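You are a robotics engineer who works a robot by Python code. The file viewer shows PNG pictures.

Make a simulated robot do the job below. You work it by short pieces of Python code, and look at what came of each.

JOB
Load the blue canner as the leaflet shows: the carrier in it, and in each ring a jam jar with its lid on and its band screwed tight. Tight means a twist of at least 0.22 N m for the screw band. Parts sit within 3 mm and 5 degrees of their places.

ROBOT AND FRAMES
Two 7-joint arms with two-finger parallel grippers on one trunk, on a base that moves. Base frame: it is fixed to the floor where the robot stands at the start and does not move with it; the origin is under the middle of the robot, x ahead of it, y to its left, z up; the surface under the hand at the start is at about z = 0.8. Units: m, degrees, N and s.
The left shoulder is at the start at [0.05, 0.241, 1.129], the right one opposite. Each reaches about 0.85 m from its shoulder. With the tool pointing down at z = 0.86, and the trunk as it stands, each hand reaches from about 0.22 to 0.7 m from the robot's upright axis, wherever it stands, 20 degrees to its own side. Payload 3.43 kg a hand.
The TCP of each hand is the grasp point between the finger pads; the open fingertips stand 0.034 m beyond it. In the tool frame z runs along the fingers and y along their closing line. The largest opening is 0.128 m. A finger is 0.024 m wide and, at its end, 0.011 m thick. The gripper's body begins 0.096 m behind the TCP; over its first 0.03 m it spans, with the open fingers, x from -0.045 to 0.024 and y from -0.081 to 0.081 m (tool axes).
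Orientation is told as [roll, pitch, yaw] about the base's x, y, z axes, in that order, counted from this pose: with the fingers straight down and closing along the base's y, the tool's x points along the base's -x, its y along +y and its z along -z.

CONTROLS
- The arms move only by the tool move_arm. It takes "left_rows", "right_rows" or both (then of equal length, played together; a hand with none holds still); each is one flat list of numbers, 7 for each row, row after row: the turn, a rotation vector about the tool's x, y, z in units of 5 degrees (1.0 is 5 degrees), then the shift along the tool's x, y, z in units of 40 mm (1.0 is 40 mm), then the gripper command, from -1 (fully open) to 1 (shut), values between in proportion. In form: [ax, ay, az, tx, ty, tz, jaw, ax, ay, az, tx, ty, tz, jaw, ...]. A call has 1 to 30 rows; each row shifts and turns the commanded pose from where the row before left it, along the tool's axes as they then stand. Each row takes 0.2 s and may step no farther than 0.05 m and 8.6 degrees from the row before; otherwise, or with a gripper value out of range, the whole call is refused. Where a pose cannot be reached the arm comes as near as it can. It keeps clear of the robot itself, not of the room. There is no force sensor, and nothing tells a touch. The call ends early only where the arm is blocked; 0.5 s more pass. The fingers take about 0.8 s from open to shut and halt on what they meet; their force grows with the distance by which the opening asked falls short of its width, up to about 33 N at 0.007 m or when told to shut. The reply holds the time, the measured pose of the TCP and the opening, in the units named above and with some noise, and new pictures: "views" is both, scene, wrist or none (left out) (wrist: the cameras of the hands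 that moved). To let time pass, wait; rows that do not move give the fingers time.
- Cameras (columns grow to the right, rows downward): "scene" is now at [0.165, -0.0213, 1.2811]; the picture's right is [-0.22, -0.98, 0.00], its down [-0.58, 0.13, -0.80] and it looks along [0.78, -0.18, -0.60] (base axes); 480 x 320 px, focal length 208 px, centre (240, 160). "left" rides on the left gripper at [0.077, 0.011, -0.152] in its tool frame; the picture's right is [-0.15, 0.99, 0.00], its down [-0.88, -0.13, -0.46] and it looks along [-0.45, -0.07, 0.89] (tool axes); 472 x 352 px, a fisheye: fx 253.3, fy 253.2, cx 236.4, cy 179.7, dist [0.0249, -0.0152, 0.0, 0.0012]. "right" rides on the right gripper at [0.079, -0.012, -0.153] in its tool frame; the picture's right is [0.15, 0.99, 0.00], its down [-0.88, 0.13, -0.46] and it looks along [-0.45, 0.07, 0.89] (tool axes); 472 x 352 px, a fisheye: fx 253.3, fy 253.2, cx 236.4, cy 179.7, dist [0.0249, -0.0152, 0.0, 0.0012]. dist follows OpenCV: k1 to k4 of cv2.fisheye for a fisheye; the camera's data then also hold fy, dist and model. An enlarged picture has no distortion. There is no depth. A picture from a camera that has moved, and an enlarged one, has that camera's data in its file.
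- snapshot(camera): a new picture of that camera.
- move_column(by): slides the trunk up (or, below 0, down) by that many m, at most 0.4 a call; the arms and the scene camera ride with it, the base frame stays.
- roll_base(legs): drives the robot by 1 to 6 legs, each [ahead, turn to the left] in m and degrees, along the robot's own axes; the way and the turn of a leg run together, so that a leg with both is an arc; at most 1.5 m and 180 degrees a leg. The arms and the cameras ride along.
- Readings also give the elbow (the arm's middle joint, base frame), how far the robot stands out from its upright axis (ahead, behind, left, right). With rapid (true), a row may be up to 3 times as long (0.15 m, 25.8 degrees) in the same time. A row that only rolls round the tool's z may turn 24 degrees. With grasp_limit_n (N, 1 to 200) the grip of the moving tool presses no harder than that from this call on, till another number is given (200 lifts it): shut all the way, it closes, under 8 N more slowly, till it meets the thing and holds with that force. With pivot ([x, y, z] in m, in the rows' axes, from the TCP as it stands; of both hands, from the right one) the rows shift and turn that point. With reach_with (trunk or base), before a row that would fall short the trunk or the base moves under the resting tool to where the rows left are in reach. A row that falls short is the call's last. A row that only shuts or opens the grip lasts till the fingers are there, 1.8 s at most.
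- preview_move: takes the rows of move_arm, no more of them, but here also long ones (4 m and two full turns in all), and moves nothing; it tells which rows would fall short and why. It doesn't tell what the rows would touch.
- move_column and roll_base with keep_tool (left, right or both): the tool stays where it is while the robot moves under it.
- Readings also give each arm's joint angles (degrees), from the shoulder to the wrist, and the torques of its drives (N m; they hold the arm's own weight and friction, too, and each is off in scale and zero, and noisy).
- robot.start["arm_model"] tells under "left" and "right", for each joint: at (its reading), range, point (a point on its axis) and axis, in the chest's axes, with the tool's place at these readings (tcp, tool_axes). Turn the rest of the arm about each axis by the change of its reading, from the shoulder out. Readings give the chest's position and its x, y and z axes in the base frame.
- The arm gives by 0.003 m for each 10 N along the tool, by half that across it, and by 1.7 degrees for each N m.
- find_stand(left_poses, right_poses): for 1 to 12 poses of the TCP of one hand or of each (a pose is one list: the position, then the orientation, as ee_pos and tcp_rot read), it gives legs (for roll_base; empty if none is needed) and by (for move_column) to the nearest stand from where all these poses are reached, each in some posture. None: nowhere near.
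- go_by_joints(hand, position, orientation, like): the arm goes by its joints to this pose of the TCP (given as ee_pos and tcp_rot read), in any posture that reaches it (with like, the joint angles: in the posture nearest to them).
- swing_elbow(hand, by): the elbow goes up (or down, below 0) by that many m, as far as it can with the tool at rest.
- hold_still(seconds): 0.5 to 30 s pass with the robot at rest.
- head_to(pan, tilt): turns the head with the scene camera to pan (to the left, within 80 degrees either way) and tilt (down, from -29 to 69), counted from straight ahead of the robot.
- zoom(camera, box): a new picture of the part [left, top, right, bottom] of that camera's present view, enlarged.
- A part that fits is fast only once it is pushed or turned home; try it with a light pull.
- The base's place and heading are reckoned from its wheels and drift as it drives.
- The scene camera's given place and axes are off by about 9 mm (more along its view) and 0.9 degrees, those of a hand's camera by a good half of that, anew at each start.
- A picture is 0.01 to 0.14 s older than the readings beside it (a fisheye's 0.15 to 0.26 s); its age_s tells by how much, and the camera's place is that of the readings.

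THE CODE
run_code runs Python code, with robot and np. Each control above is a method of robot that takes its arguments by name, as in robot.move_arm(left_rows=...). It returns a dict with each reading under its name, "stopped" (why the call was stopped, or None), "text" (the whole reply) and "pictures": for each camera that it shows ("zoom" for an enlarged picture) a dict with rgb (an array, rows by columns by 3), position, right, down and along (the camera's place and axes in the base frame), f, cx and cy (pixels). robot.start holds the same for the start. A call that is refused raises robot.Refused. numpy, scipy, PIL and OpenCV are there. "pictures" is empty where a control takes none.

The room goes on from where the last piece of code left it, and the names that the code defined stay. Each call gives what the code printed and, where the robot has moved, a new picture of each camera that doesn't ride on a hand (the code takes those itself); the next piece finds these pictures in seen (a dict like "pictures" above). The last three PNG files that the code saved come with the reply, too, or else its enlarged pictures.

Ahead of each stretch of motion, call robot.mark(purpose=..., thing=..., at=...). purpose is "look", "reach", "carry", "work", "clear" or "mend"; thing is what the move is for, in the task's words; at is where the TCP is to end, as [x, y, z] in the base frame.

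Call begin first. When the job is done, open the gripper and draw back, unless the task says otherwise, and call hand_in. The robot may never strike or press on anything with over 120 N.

Request:
begin()

```text
The code runs in /workdir/runs/start0.
time_s: 0.0
left_ee_pos: [0.4396, 0.0381, 1.1648]
left_tcp_rot: [-0.1, 0.1, 0.0]
left_opening: 0.1279
left_joint angles: [117.0, 11.4, -77.3, 72.1, 111.7, -113.9, 68.5]
left_joint torques: [12.23, 2.11, 6.8, -1.25, 0.24, -0.14, -0.09]
left_elbow: [0.3201, 0.2835, 1.2721]
right_ee_pos: [0.3808, -0.2699, 1.1601]
right_tcp_rot: [0.0, 0.0, -0.1]
right_opening: 0.128
right_joint angles: [-16.0, 139.0, 40.2, 99.3, -41.4, 94.4, -143.9]
right_joint torques: [8.38, 6.46, 5.63, -6.14, 0.03, 0.08, -0.18]
right_elbow: [0.1305, -0.4362, 1.3591]
trunk travel left (down, up): [-0.3, 0.101]
robot x, y, heading: [-0.0032, 0.0012, 0.0]
stands out: [0.484, 0.28, 0.351, 0.51]
chest position: [0.0011, 0.0004, 1.129]
chest axes: [[1.0, 0.0, 0.0], [0.0, 1.0, 0.0], [0.0, 0.0, 1.0]]
head pan, tilt: [-12.6, 36.7]
at 0 s; pictures: scene
```

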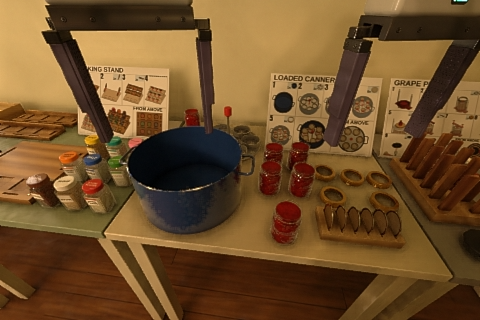

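```python
print(robot.start.keys())
print(robot.start['text'])
print(robot.start['arm_model'])
from PIL import Image
def save(p,name):
    Image.fromarray(p['rgb']).save(name)
z=robot.zoom(camera='scene',box=[262,68,390,160])
print(z['text'], z['pictures'].keys())
save(z['pictures']['zoom'],'z1.png')
print({k:v for k,v in z['pictures']['zoom'].items() if k!='rgb'}, z['pictures']['zoom']['rgb'].shape)
l=robot.snapshot(camera='left'); r=robot.snapshot(camera='right')
save(l['pictures']['left'],'l.png'); save(r['pictures']['right'],'r.png')
print({k:v for k,v in l['pictures']['left'].items() if k!='rgb'})
```

```text
dict_keys(['stopped', 'text', 'time_s', 'left_ee_pos', 'left_tcp_rot', 'left_opening', 'left_joint angles', 'left_joint torques', 'left_elbow', 'right_ee_pos', 'right_tcp_rot', 'right_opening', 'right_joint angles', 'right_joint torques', 'right_elbow', 'trunk travel left (down, up)', 'robot x, y, heading', 'stands out', 'chest position', 'chest axes', 'head pan, tilt', 'pictures', 'arm_model'])
time_s: 0.0
left_ee_pos: [0.4396, 0.0381, 1.1648]
left_tcp_rot: [-0.1, 0.1, 0.0]
left_opening: 0.1279
left_joint angles: [117.0, 11.4, -77.3, 72.1, 111.7, -113.9, 68.5]
left_joint torques: [12.23, 2.11, 6.8, -1.25, 0.24, -0.14, -0.09]
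left_elbow: [0.3201, 0.2835, 1.2721]
right_ee_pos: [0.3808, -0.2699, 1.1601]
right_tcp_rot: [0.0, 0.0, -0.1]
right_opening: 0.128
right_joint angles: [-16.0, 139.0, 40.2, 99.3, -41.4, 94.4, -143.9]
right_joint torques: [8.38, 6.46, 5.63, -6.14, 0.03, 0.08, -0.18]
right_elbow: [0.1305, -0.4362, 1.3591]
trunk travel left (down, up): [-0.3, 0.101]
robot x, y, heading: [-0.0032, 0.0012, 0.0]
stands out: [0.484, 0.28, 0.351, 0.51]
chest position: [0.0011, 0.0004, 1.129]
chest axes: [[1.0, 0.0, 0.0], [0.0, 1.0, 0.0], [0.0, 0.0, 1.0]]
head pan, tilt: [-12.6, 36.7]
{'left': {'at': [117.04, 11.36, -77.33, 72.14, 111.67, -113.89, 68.53], 'range': [[-66.0, 170.0], [-23.0, 147.0], [-147.0, 147.0], [2.0, 144.0], [-164.0, 164.0], [-115.0, 115.0], [-172.0, 172.0]], 'point': [[0.05, 0.1768, 0.0], [0.05, 0.2412, 0.0], [0.1312, 0.2595, 0.0415], [0.3221, 0.2831, 0.1438], [0.3706, 0.2111, 0.1895], [0.4391, 0.0377, 0.2723], [0.4391, 0.0377, 0.2173]], 'axis': [[0.0, -1.0, 0.0], [-0.4546, 0.0, 0.8907], [-0.8732, -0.197, -0.4457], [0.4821, -0.2151, -0.8493], [-0.3359, 0.85, -0.4059], [-0.93, -0.3675, -0.0001], [-0.0004, 0.0008, 1.0]], 'slides': [False, False, False, False, False, False, False], 'tcp': [0.4392, 0.0375, 0.0363], 'tool_axes': [[-1.0, -0.0017, -0.0004], [-0.0017, 1.0, -0.0008], [0.0004, -0.0008, -1.0]]}, 'right': {'at': [-15.96, 139.03, 40.19, 99.28, -41.4, 94.39, -143.9], 'range': [[-66.0, 170.0], [-23.0, 147.0], [-147.0, 147.0], [2.0, 144.0], [-164.0, 164.0], [-115.0, 115.0], [-172.0, 172.0]], 'point': [[0.05, -0.1767, 0.0], [0.05, -0.2411, 0.0], [0.0693, -0.3021, 0.0675], [0.1314, -0.4346, 0.229], [0.2156, -0.3897, 0.2513], [0.3801, -0.27, 0.2671], [0.3801, -0.27, 0.2121]], 'axis': [[0.0, -1.0, 0.0], [-0.9614, 0.0, 0.275], [0.2077, -0.6556, 0.726], [-0.4827, 0.5768, 0.659], [0.8062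, 0.5867, 0.0771], [-0.5884, 0.8086, -0.0004], [0.0007, 0.0, -1.0]], 'slides': [False, False, False, False, False, False, False], 'tcp': [0.3802, -0.27, 0.0311], 'tool_axes': [[-1.0, 0.0009, -0.0007], [0.0009, 1.0, 0.0], [0.0007, 0.0, -1.0]]}}
3.48 times; it has an f, cx and cy of its own dict_keys(['zoom'])
{'position': array([ 0.165 , -0.0213,  1.2811]), 'right': array([-0.2188, -0.9758,  0.    ]), 'down': array([-0.5828,  0.1307, -0.8021]), 'along': array([ 0.7826, -0.1755, -0.5972]), 'f': 722.6, 'cx': -59.1, 'cy': 320.0, 'age_s': 0.038} (320, 480, 3)
{'position': array([0.3624, 0.0488, 1.3157]), 'right': array([ 1.462e-01,  9.893e-01, -5.000e-04]), 'down': array([ 0.8805, -0.1298,  0.4561]), 'along': array([ 0.4511, -0.0671, -0.89  ]), 'f': 253.3, 'cx': 236.4, 'cy': 179.7, 'fy': 253.2, 'dist': array([ 0.0249, -0.0152,  0.    ,  0.0012]), 'model': 'fisheye', 'age_s': 0.228}
at 0 s; pictures: z1.png, l.png, r.png
```

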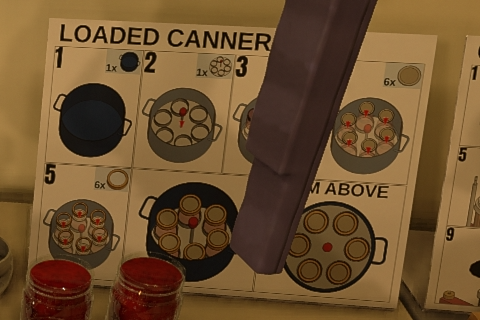

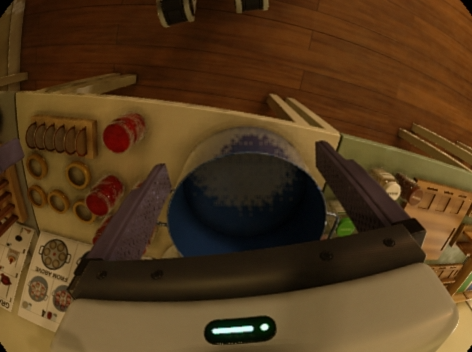

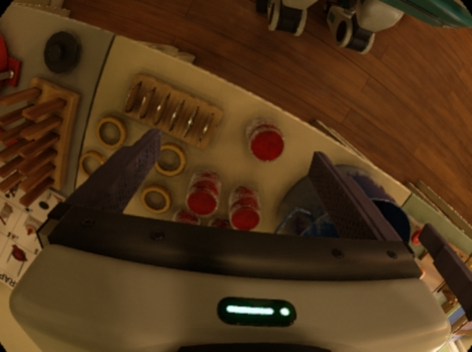

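```python
def zoom(cam,box,name):
    z=robot.zoom(camera=cam,box=box)['pictures']['zoom']
    im=Image.fromarray(z['rgb']); 
    a=np.asarray(im).astype(float)/255
    im=Image.fromarray((255*a**0.7).astype(np.uint8)).resize((im.width*2,im.height*2),Image.LANCZOS)
    im.save(name); return z
z1=zoom('scene',[160,90,280,170],'z1.png')
z2=zoom('scene',[245,130,425,250],'z2.png')
z3=zoom('scene',[100,110,280,240],'z3.png')
```

```text
at 0 s; pictures: z1.png, z2.png, z3.png
```

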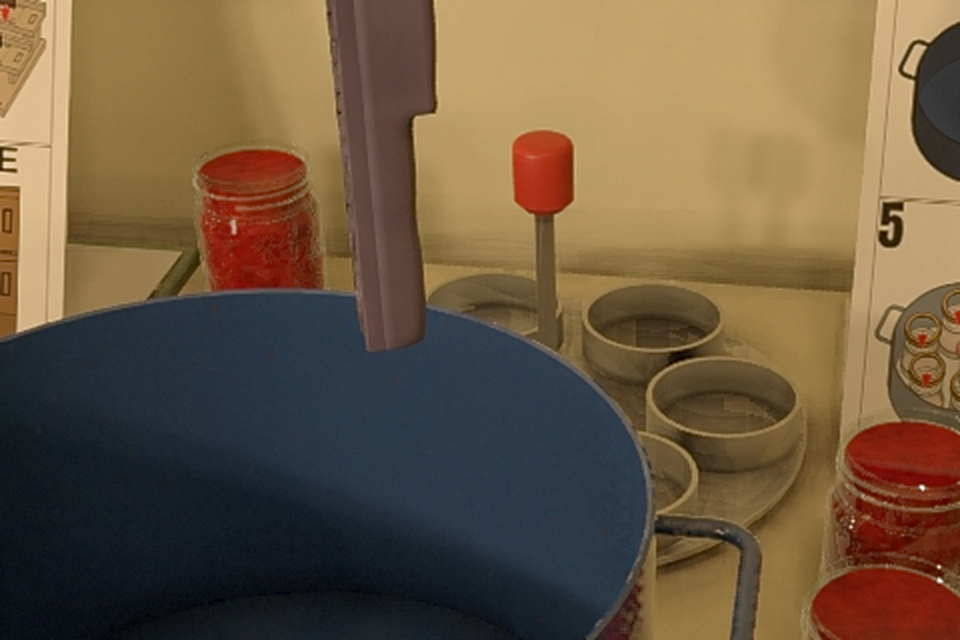

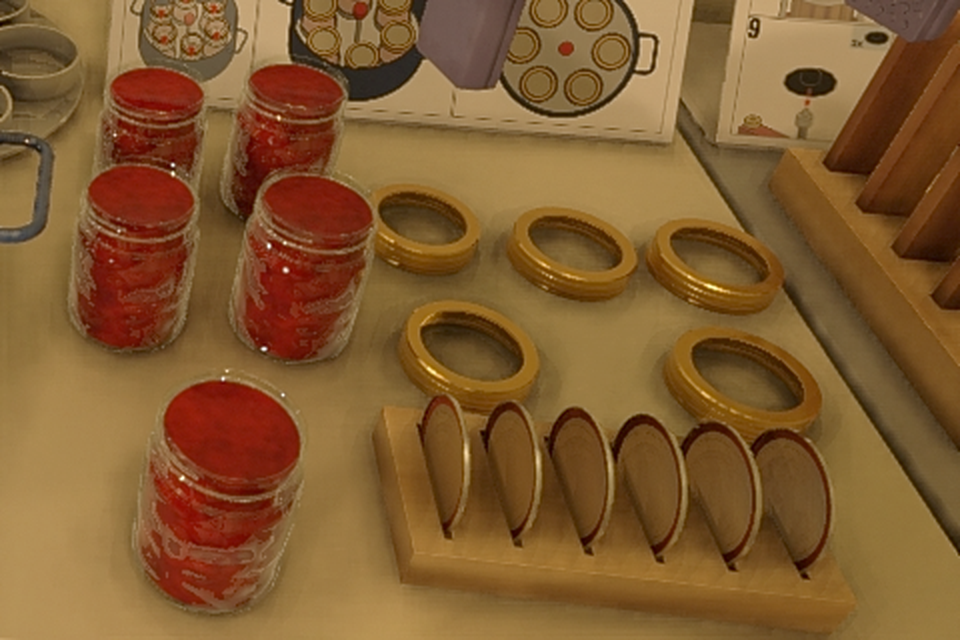

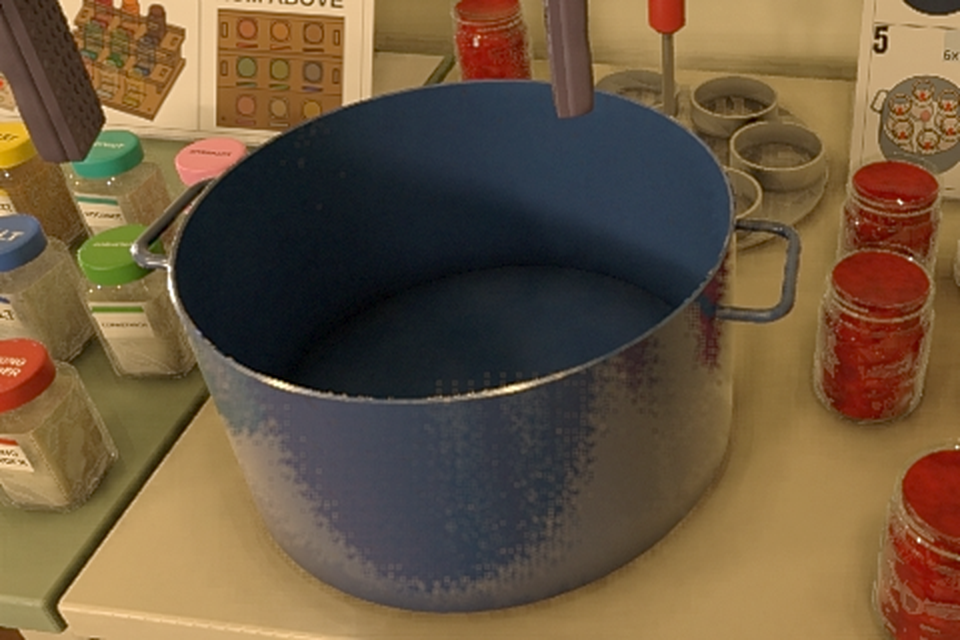

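```python
z1=zoom('scene',[266,72,346,125],'z1.png')
z2=zoom('scene',[266,110,346,163],'z2.png')
z3=zoom('scene',[325,85,405,160],'z3.png')
```

```text
at 0 s; pictures: z1.png, z2.png, z3.png
```

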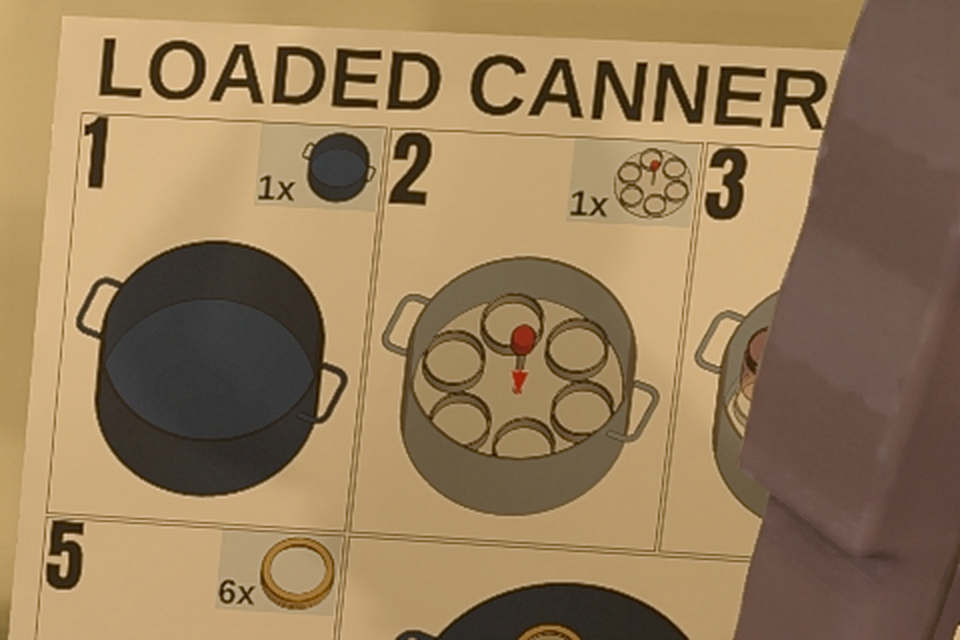

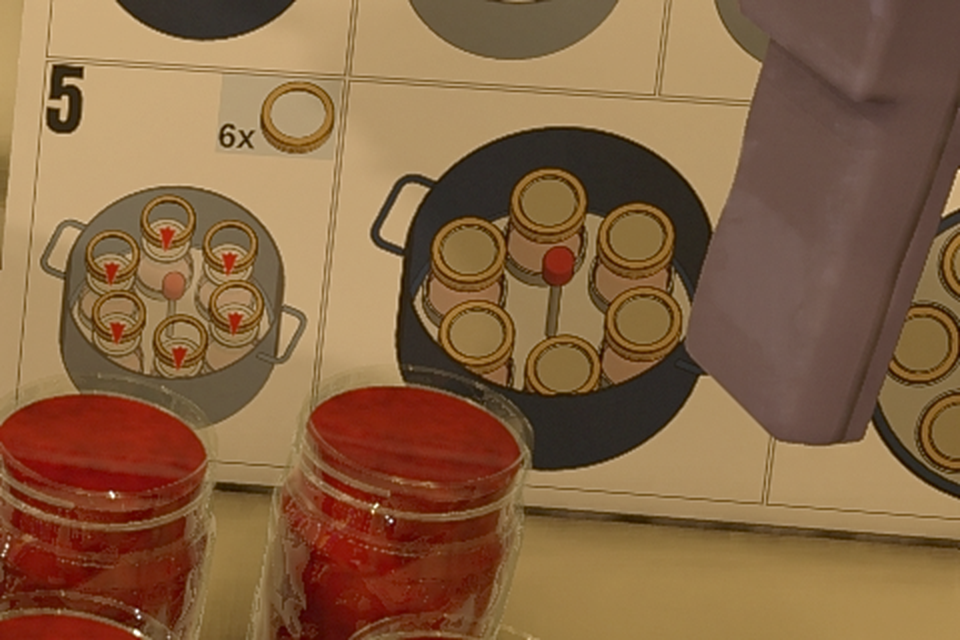

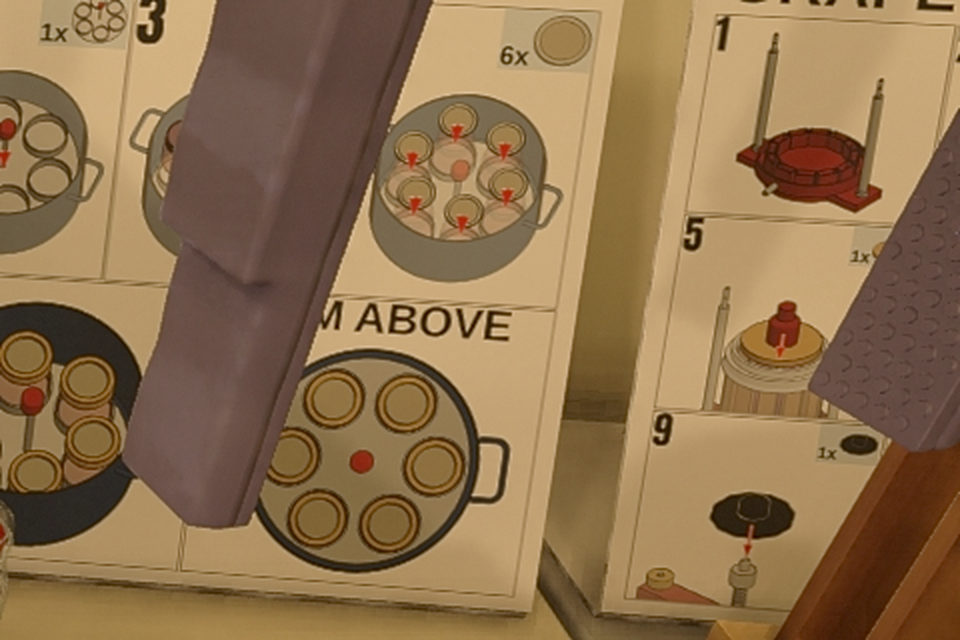

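```python
z1=zoom('left',[0,215,110,335],'z1.png')
z2=zoom('right',[70,60,300,235],'z2.png')
z3=zoom('left',[10,90,190,260],'z3.png')
```

```text
at 0 s; pictures: z1.png, z2.png, z3.png
```

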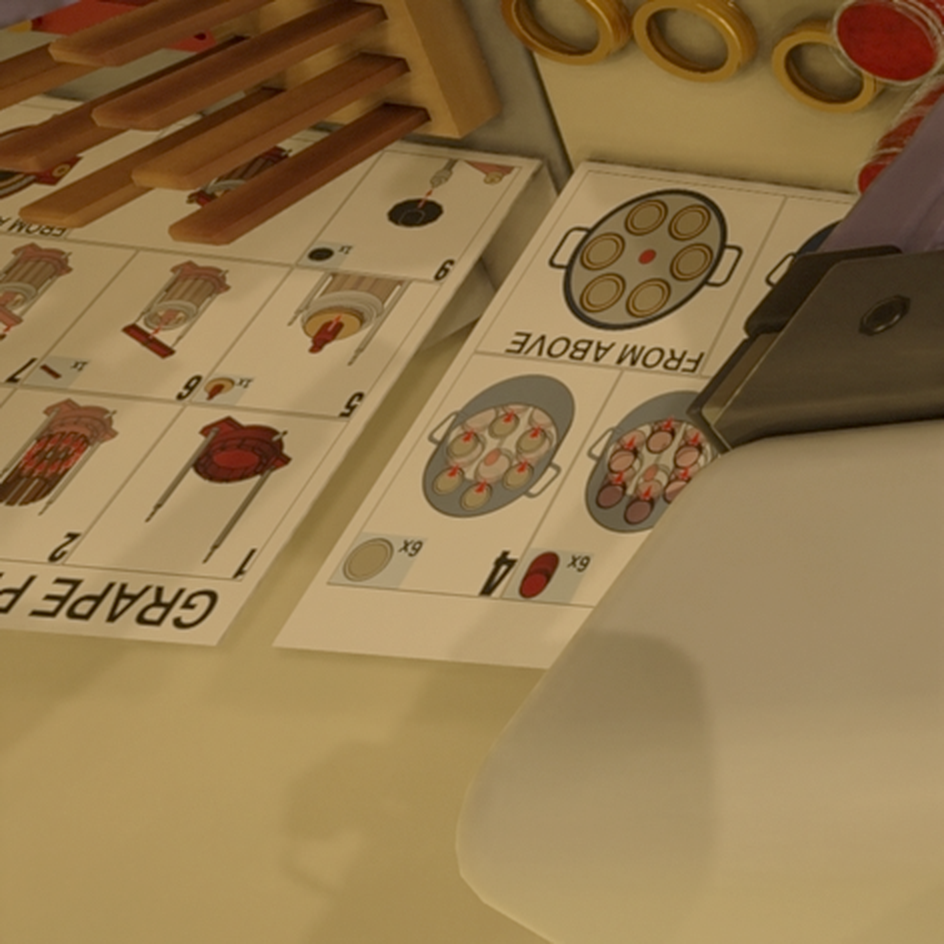

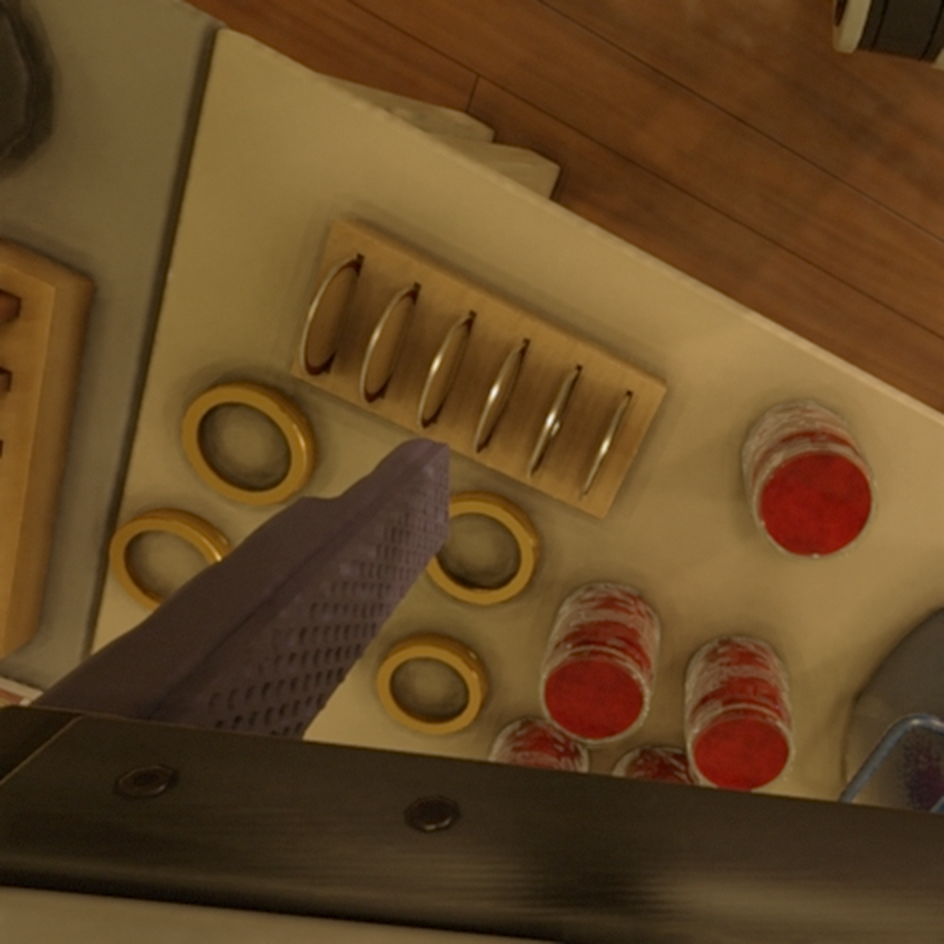

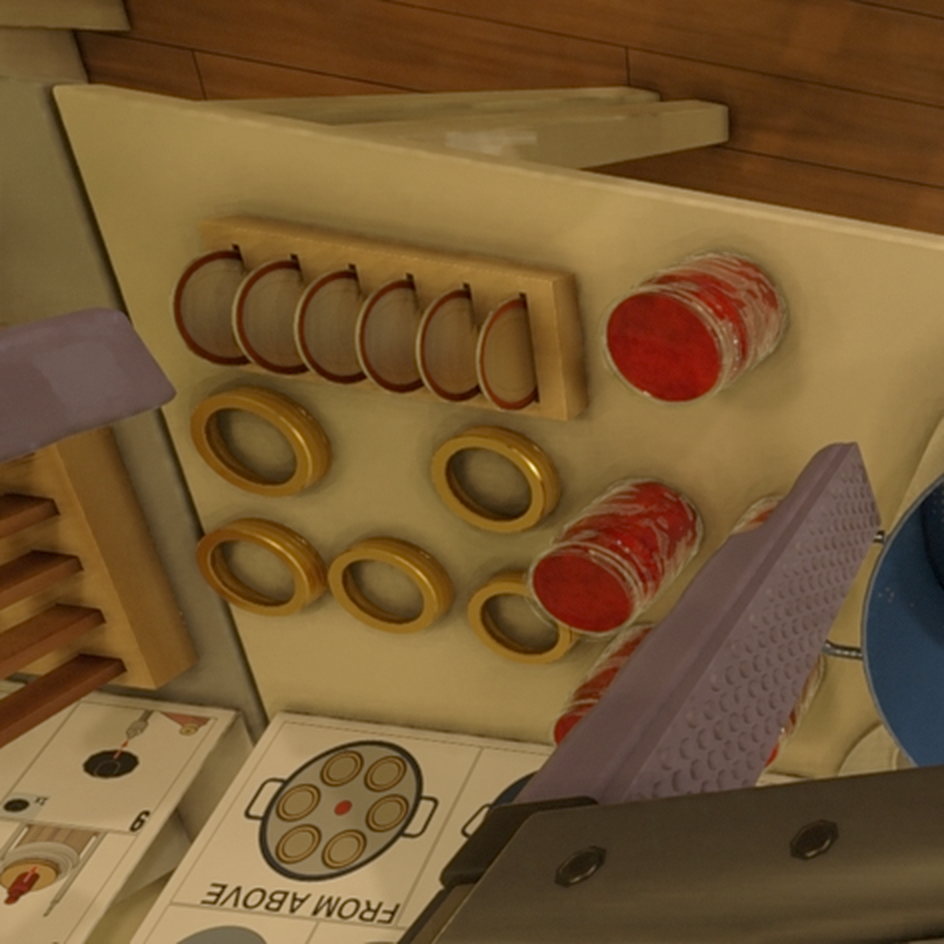

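```python
import cv2
from scipy.spatial.transform import Rotation as Rot
from scipy.optimize import least_squares
np.set_printoptions(precision=4,suppress=True,linewidth=160)
def camR(p):
    M=np.array([p['right'],p['down'],p['along']],float).T
    U,S,Vt=np.linalg.svd(M); return U@Vt
def ray(p,u,v,s=1):
    # u,v in a picture shown s times larger
    u=u/s; v=v/s
    if p.get('model')=='fisheye':
        x=(u-p['cx'])/p['f']; y=(v-p['cy'])/p['fy']; td=np.hypot(x,y); t=td; k=p['dist']
        for i in range(20):
            t=td/(1+k[0]*t**2+k[1]*t**4+k[2]*t**6+k[3]*t**8)
        d=np.array([np.sin(t)*x/td,np.sin(t)*y/td,np.cos(t)])
    else:
        d=np.array([(u-p['cx'])/p['f'],(v-p['cy'])/p.get('fy',p['f']),1.])
    d=camR(p)@d
    return np.array(p['position'],float),d/np.linalg.norm(d)
def proj(p,X,s=1):
    X=np.atleast_2d(X); c=(X-p['position'])@camR(p)
    if p.get('model')=='fisheye':
        r=np.hypot(c[:,0],c[:,1]); t=np.arctan2(r,c[:,2]); k=p['dist']
        td=t*(1+k[0]*t**2+k[1]*t**4+k[2]*t**6+k[3]*t**8)
        return s*np.c_[p['cx']+p['f']*td*c[:,0]/r,p['cy']+p['fy']*td*c[:,1]/r]
    return s*np.c_[p['cx']+p['f']*c[:,0]/c[:,2],p['cy']+p.get('fy',p['f'])*c[:,1]/c[:,2]]
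def onz(p,u,v,z,s=2):
    o,d=ray(p,u,v,s); return o+d*(z-o[2])/d[2]
def tri(rays):
    A=np.zeros((3,3)); b=np.zeros(3)
    for o,d in rays:
        M=np.eye(3)-np.outer(d,d); A+=M; b+=M@o
    X=np.linalg.solve(A,b)
    return X,np.array([np.linalg.norm((np.eye(3)-np.outer(d,d))@(X-o)) for o,d in rays])
R2=z2; L3=z3
S2=robot.zoom(camera='scene',box=[245,130,425,250])['pictures']['zoom']
S3=robot.zoom(camera='scene',box=[100,110,280,240])['pictures']['zoom']
S1=robot.zoom(camera='scene',box=[160,90,280,170])['pictures']['zoom']
S0=robot.start['pictures']['scene']
print('table corner',tri([ray(R2,222,30,2),ray(L3,54,87,2),ray(S0,453,278,1)]))
print('rack FR top',tri([ray(R2,335,220,2),ray(L3,203,222,2),ray(S2,855,600,2)]))
print('rack FL top',tri([ray(R2,667,387,2),ray(L3,553,280,2),ray(S2,412,547,2)]))
print('rack BL top',tri([ray(R2,603,517,2),ray(L3,566,420,2),ray(S2,385,407,2)]))
print('jarA top',tri([ray(R2,816,503,2),ray(L3,664,345,2),ray(S2,232,428,2)]))
print('jarB top',tri([ray(R2,595,700,2),ray(L3,583,591,2),ray(S2,318,207,2)]))
print('jarC top',tri([ray(R2,740,752,2),ray(S2,141,195,2)]))
print('band1',tri([ray(R2,248,447,2),ray(L3,251,443,2),ray(S2,747,373,2)]))
print('band2',tri([ray(R2,481,552,2),ray(L3,489,483,2),ray(S2,472,345,2)]))
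print('band3',tri([ray(R2,430,688,2),ray(L3,520,622,2),ray(S2,423,217,2)]))
print('band4',tri([ray(L3,383,588,2),ray(S2,575,243,2)]))
print('band5',tri([ray(L3,253,570,2),ray(S2,720,256,2)]))
for u,v in [(104,234),(453,278),(372,153),(100,236),(182,120),(266,126)]: print(onz(S0,u,v,0.8,1))
```

```text
table corner (array([ 0.2759, -0.5517,  0.7725]), array([0.0086, 0.0096, 0.0017]))
rack FR top (array([ 0.3585, -0.4836,  0.8052]), array([0.0099, 0.0089, 0.0041]))
rack FL top (array([ 0.4208, -0.2917,  0.8138]), array([0.0114, 0.0077, 0.0062]))
rack BL top (array([ 0.5061, -0.3233,  0.8113]), array([0.0099, 0.0079, 0.0056]))
jarA top (array([ 0.4542, -0.2031,  0.8828]), array([0.0105, 0.0069, 0.0072]))
jarB top (array([ 0.5956, -0.3124,  0.8809]), array([0.008 , 0.0072, 0.0074]))
jarC top (array([ 0.6045, -0.2179,  0.8996]), array([0.0063, 0.0063]))
band1 (array([ 0.4956, -0.5489,  0.7972]), array([0.0079, 0.0074, 0.0053]))
band2 (array([ 0.5448, -0.4017,  0.8022]), array([0.0091, 0.0079, 0.0062]))
band3 (array([ 0.6577, -0.4361,  0.8003]), array([0.0094, 0.008 , 0.0079]))
band4 (array([ 0.6323, -0.5426,  0.7821]), array([0.0046, 0.0046]))
band5 (array([ 0.6064, -0.6394,  0.7743]), array([0.0041, 0.0041]))
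[0.5564 0.2564 0.8   ]
[ 0.2689 -0.5247  0.8   ]
[ 0.7246 -0.696   0.8   ]
[0.5523 0.2648 0.8   ]
[1.2035 0.0566 0.8   ]
[ 1.0432 -0.3506  0.8   ]
at 0 s; pictures: 014_zoom.png, 015_zoom.png, 016_zoom.png
```

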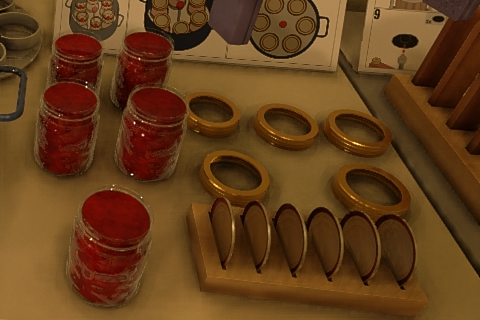

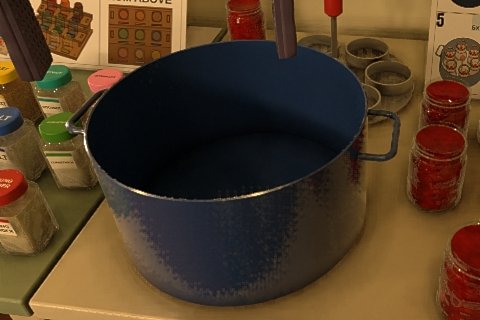

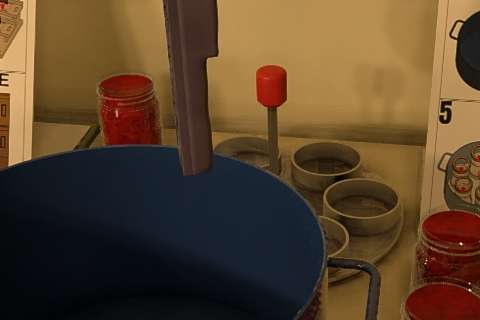

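```python
R0=r['pictures']['right']; L0=l['pictures']['left']
for u,v in [(285,20),(350,35),(268,30),(372,50)]: print('caster',onz(R0,u,v,0.03,1))
for u,v in [(176,15),(252,5)]: print('casterL',onz(L0,u,v,0.03,1))
Rb=zoom('right',[240,0,472,150],'z1.png')
Lc=zoom('left',[140,100,350,290],'z2.png')
Rc=zoom('right',[260,130,430,270],'z3.png')
print(robot.find_stand(left_poses=[[0.95,-0.1,0.97,0,0,0],[1.08,0.05,0.9,0,0,0],[0.64,0.03,0.9,0,0,0]]))
```

```text
caster [ 0.0644 -0.084   0.03  ]
caster [0.052  0.2603 0.03  ]
caster [ 0.1318 -0.1571  0.03  ]
caster [0.0915 0.4029 0.03  ]
casterL [ 0.0845 -0.2065  0.03  ]
casterL [0.1002 0.1619 0.03  ]
{'stopped': None, 'text': 'legs: None\nby: None', 'legs': None, 'by': None, 'pictures': {}}
at 0 s; pictures: scene, z1.png, z2.png, z3.png
```

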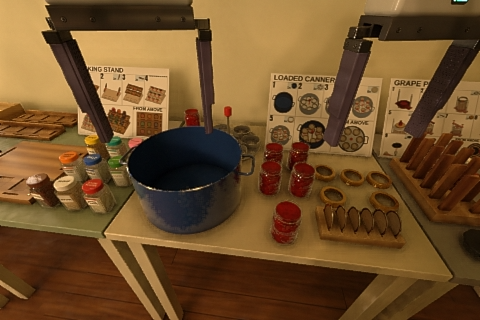

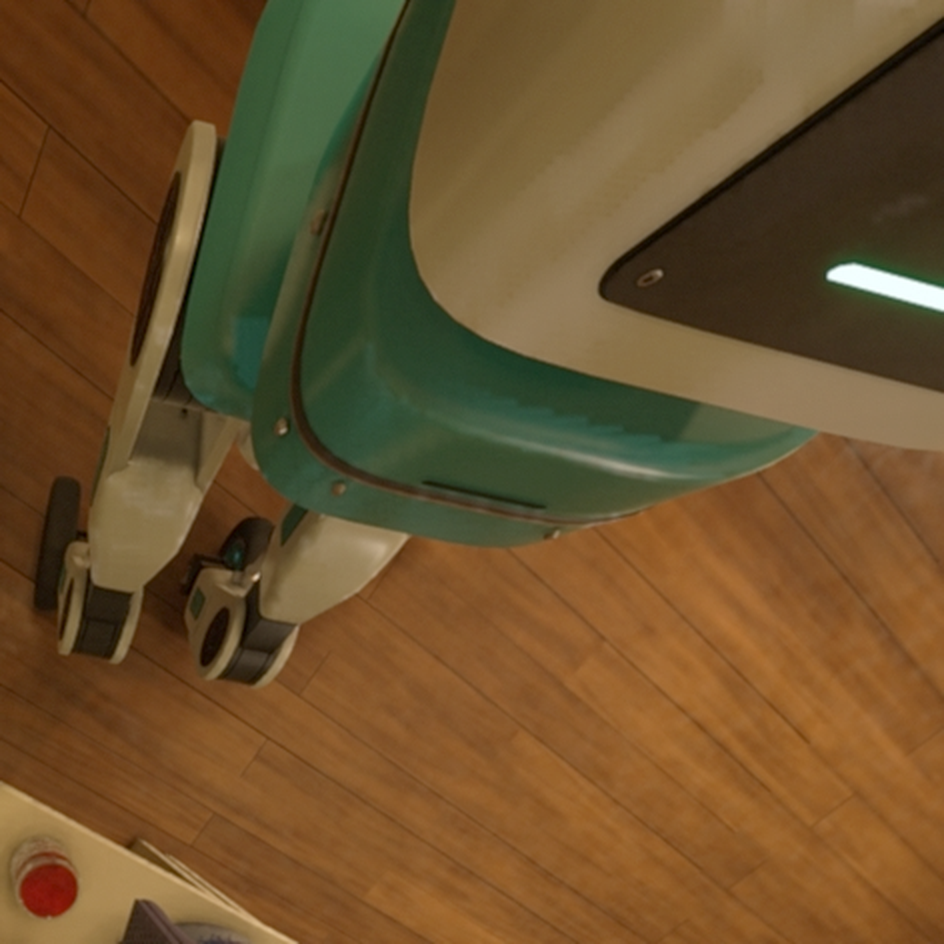

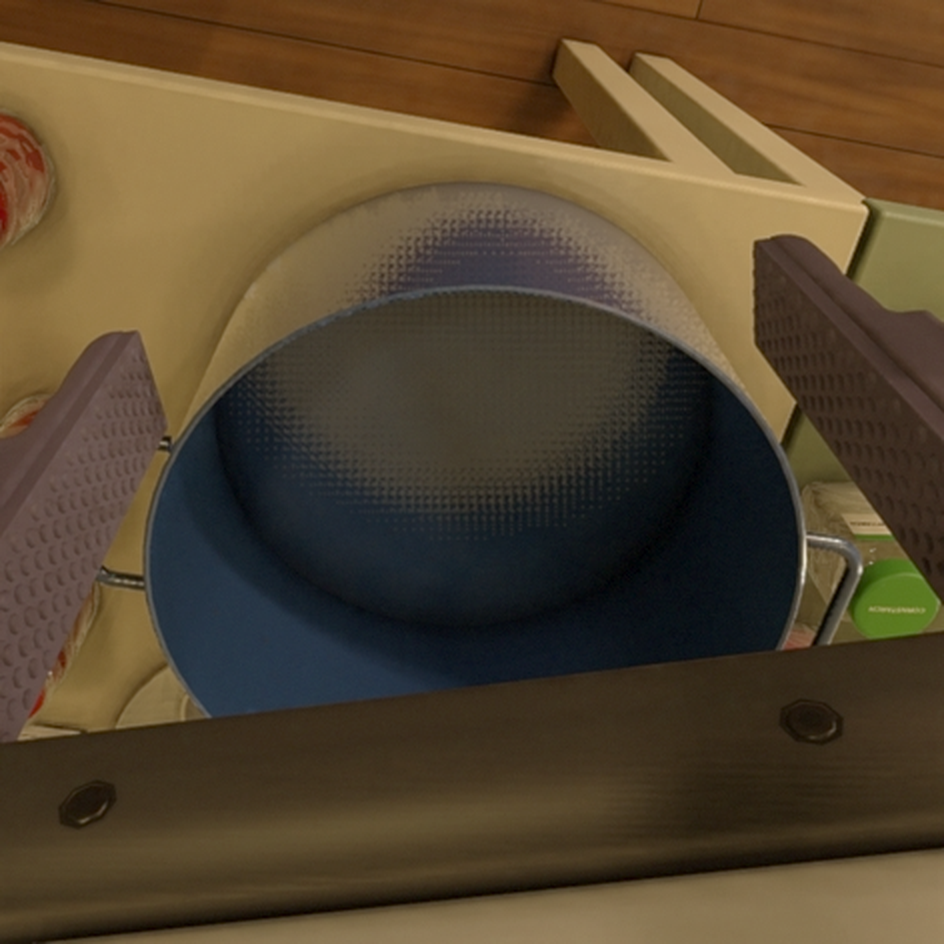

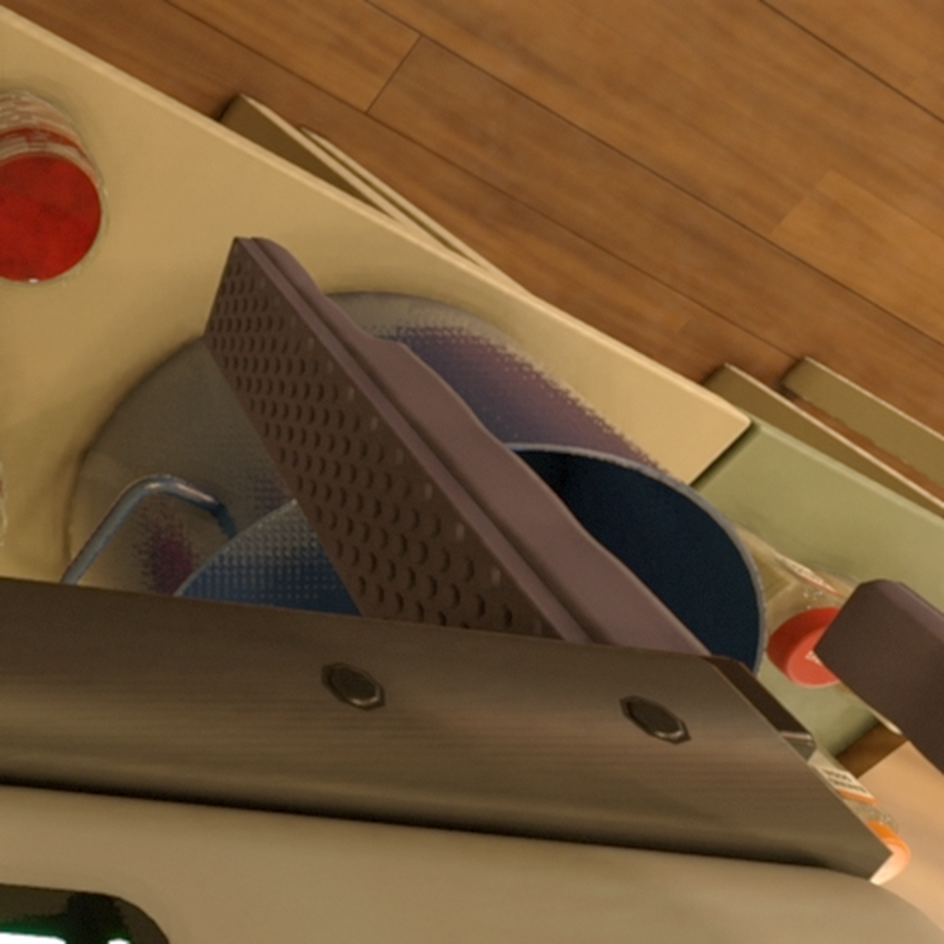

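```python
for i in range(3):
    s=robot.snapshot(camera='left'); print(s['text']); p=s['pictures']['left']; print(p['position'],p['right'],p['along'])
print(s.keys())
R0m=np.diag([-1.,1,-1])
def rpy2R(rpy): return Rot.from_euler('xyz',rpy,degrees=True).as_matrix()@R0m
def R2rpy(R): return Rot.from_matrix(R@R0m.T).as_euler('xyz',degrees=True)
st=robot.start
def toolpts(st,h,P): return np.array(st[h+'_ee_pos'])+np.atleast_2d(P)@rpy2R(st[h+'_tcp_rot']).T
tips=np.array([[0.012,-0.064,0.034],[-0.012,-0.064,0.034],[0.012,0.064,0.034],[-0.012,0.064,0.034]])
print(proj(Lc,toolpts(st,'left',tips),2))
print(proj(Rc,toolpts(st,'right',tips),2))
print(proj(R2,toolpts(st,'right',tips),2))
Lt1=zoom('left',[135,150,195,210],'z1.png');Lt2=zoom('left',[295,125,355,185],'z2.png')
print(proj(Lt1,toolpts(st,'left',tips),2));print(proj(Lt2,toolpts(st,'left',tips),2))
St=zoom('scene',[70,90,230,160],'z3.png');print(proj(St,toolpts(st,'left',tips),2))
```

```text
taken
[0.3624 0.0488 1.3157] [ 0.1462  0.9893 -0.0005] [ 0.4511 -0.0671 -0.89  ]
taken
[0.3624 0.0488 1.3157] [ 0.1462  0.9893 -0.0005] [ 0.4511 -0.0671 -0.89  ]
taken
[0.3624 0.0488 1.3157] [ 0.1462  0.9893 -0.0005] [ 0.4511 -0.0671 -0.89  ]
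dict_keys(['stopped', 'text', 'taken', 'pictures'])
[[102.3979 308.9852]
 [136.076  414.7308]
 [756.679  216.8592]
 [756.4532 331.9839]]
[[-421.7423  183.4371]
 [-422.5471  300.0451]
 [ 243.654   277.6628]
 [ 208.9795  384.8953]]
[[445.9651 476.1488]
 [445.3102 571.0482]
 [987.4865 552.8327]
 [959.2673 640.1021]]
[[ 367.6455  162.4751]
 [ 485.5858  532.7951]
 [2658.9307 -160.1492]
 [2658.1398  243.0165]]
[[-1910.5601   540.605 ]
 [-1796.0759   900.0728]
 [  313.5794   227.4352]
 [  312.8116   618.7862]]
[[797.1973 390.3184]
 [789.7132 343.4091]
 [210.0381 455.9385]
 [239.7437 401.2272]]
at 0 s; pictures: z1.png, z2.png, z3.png
```

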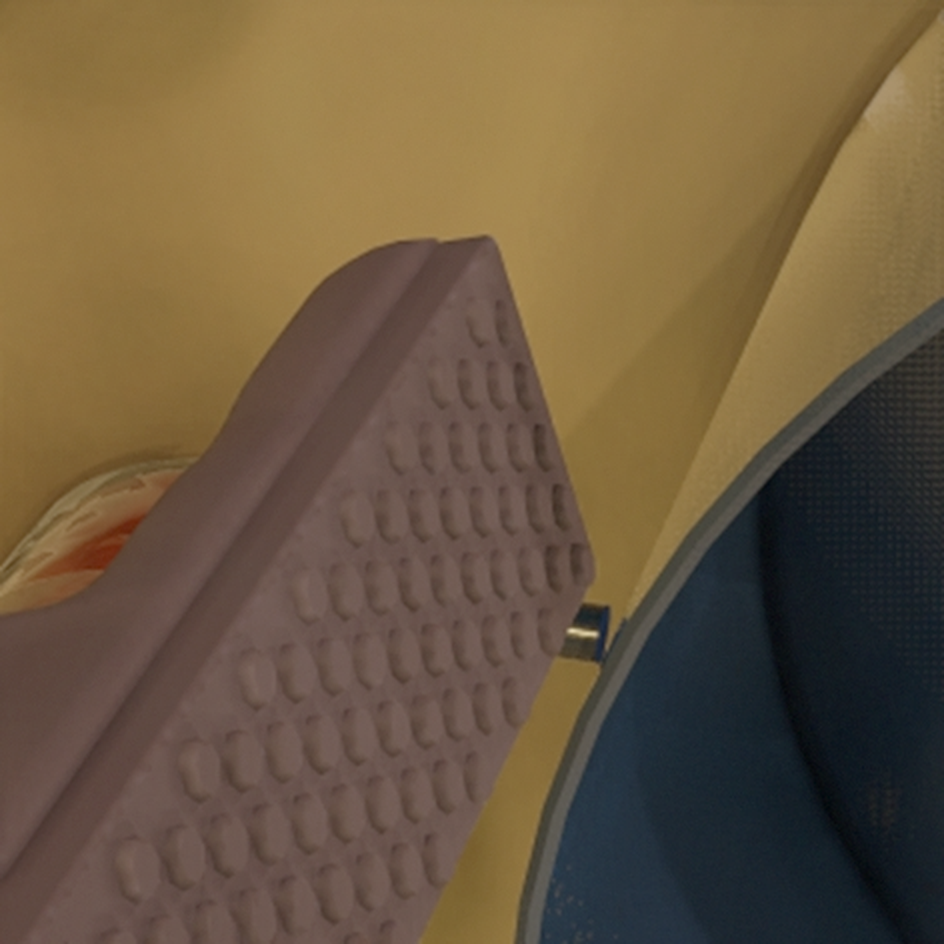

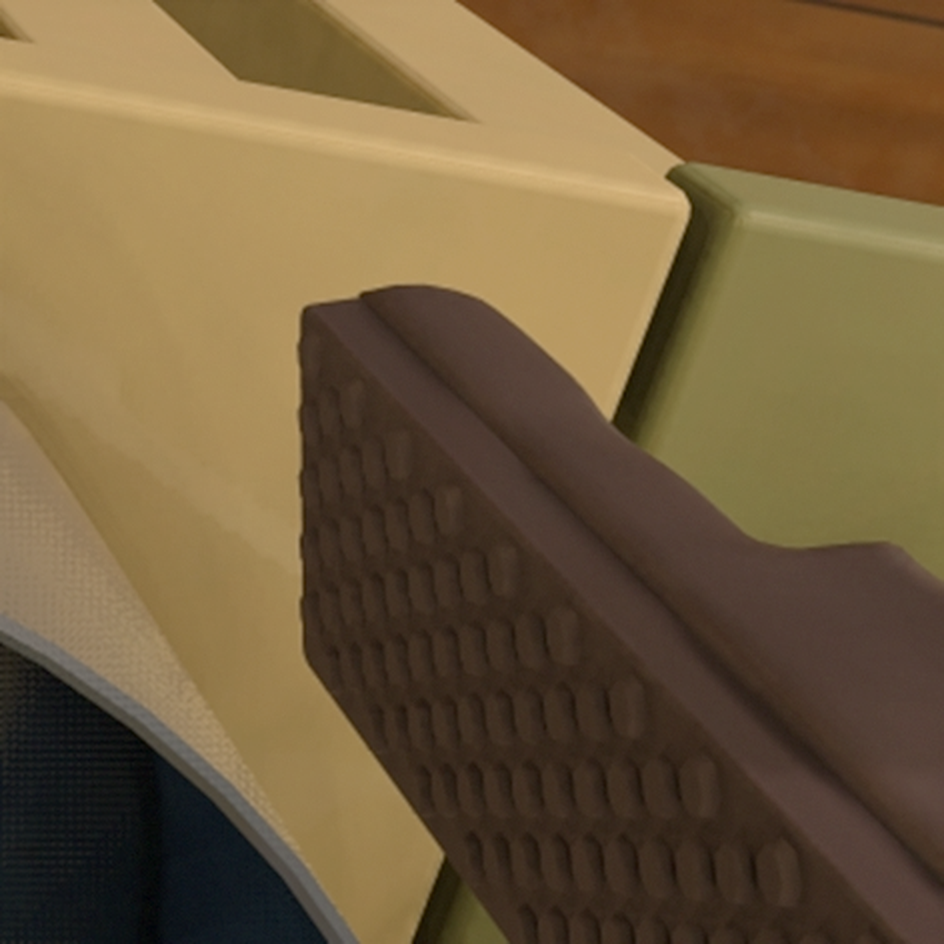

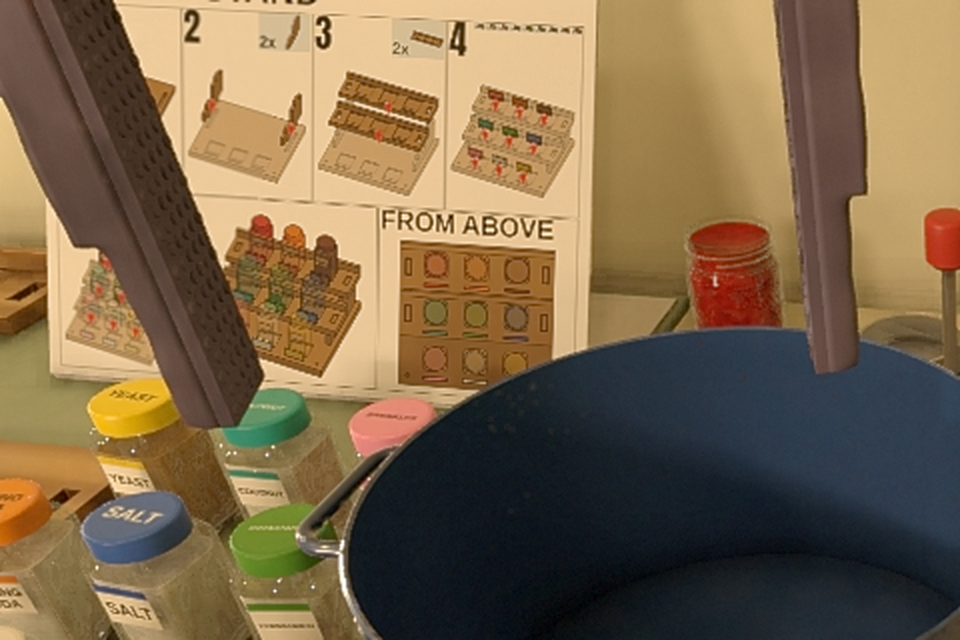

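```python
Rt1=zoom('right',[125,115,185,175],'z1.png');Rt2=zoom('right',[285,135,345,195],'z2.png')
print(proj(Rt1,toolpts(st,'right',tips),2));print(proj(Rt2,toolpts(st,'right',tips),2))
St2=zoom('scene',[315,90,435,170],'z3.png');print(proj(St2,toolpts(st,'right',tips),2))
```

```text
[[ 578.416   408.5917]
 [ 575.7489  795.0445]
 [2783.6198  720.8668]
 [2668.7045 1076.2484]]
[[-1775.8648   104.454 ]
 [-1778.5872   498.9271]
 [  475.105    423.21  ]
 [  357.8048   785.9671]]
[[810.6514 369.1764]
 [702.6562 308.7747]
 [191.361  451.1684]
 [113.7923 381.2496]]
at 0 s; pictures: z1.png, z2.png, z3.png
```

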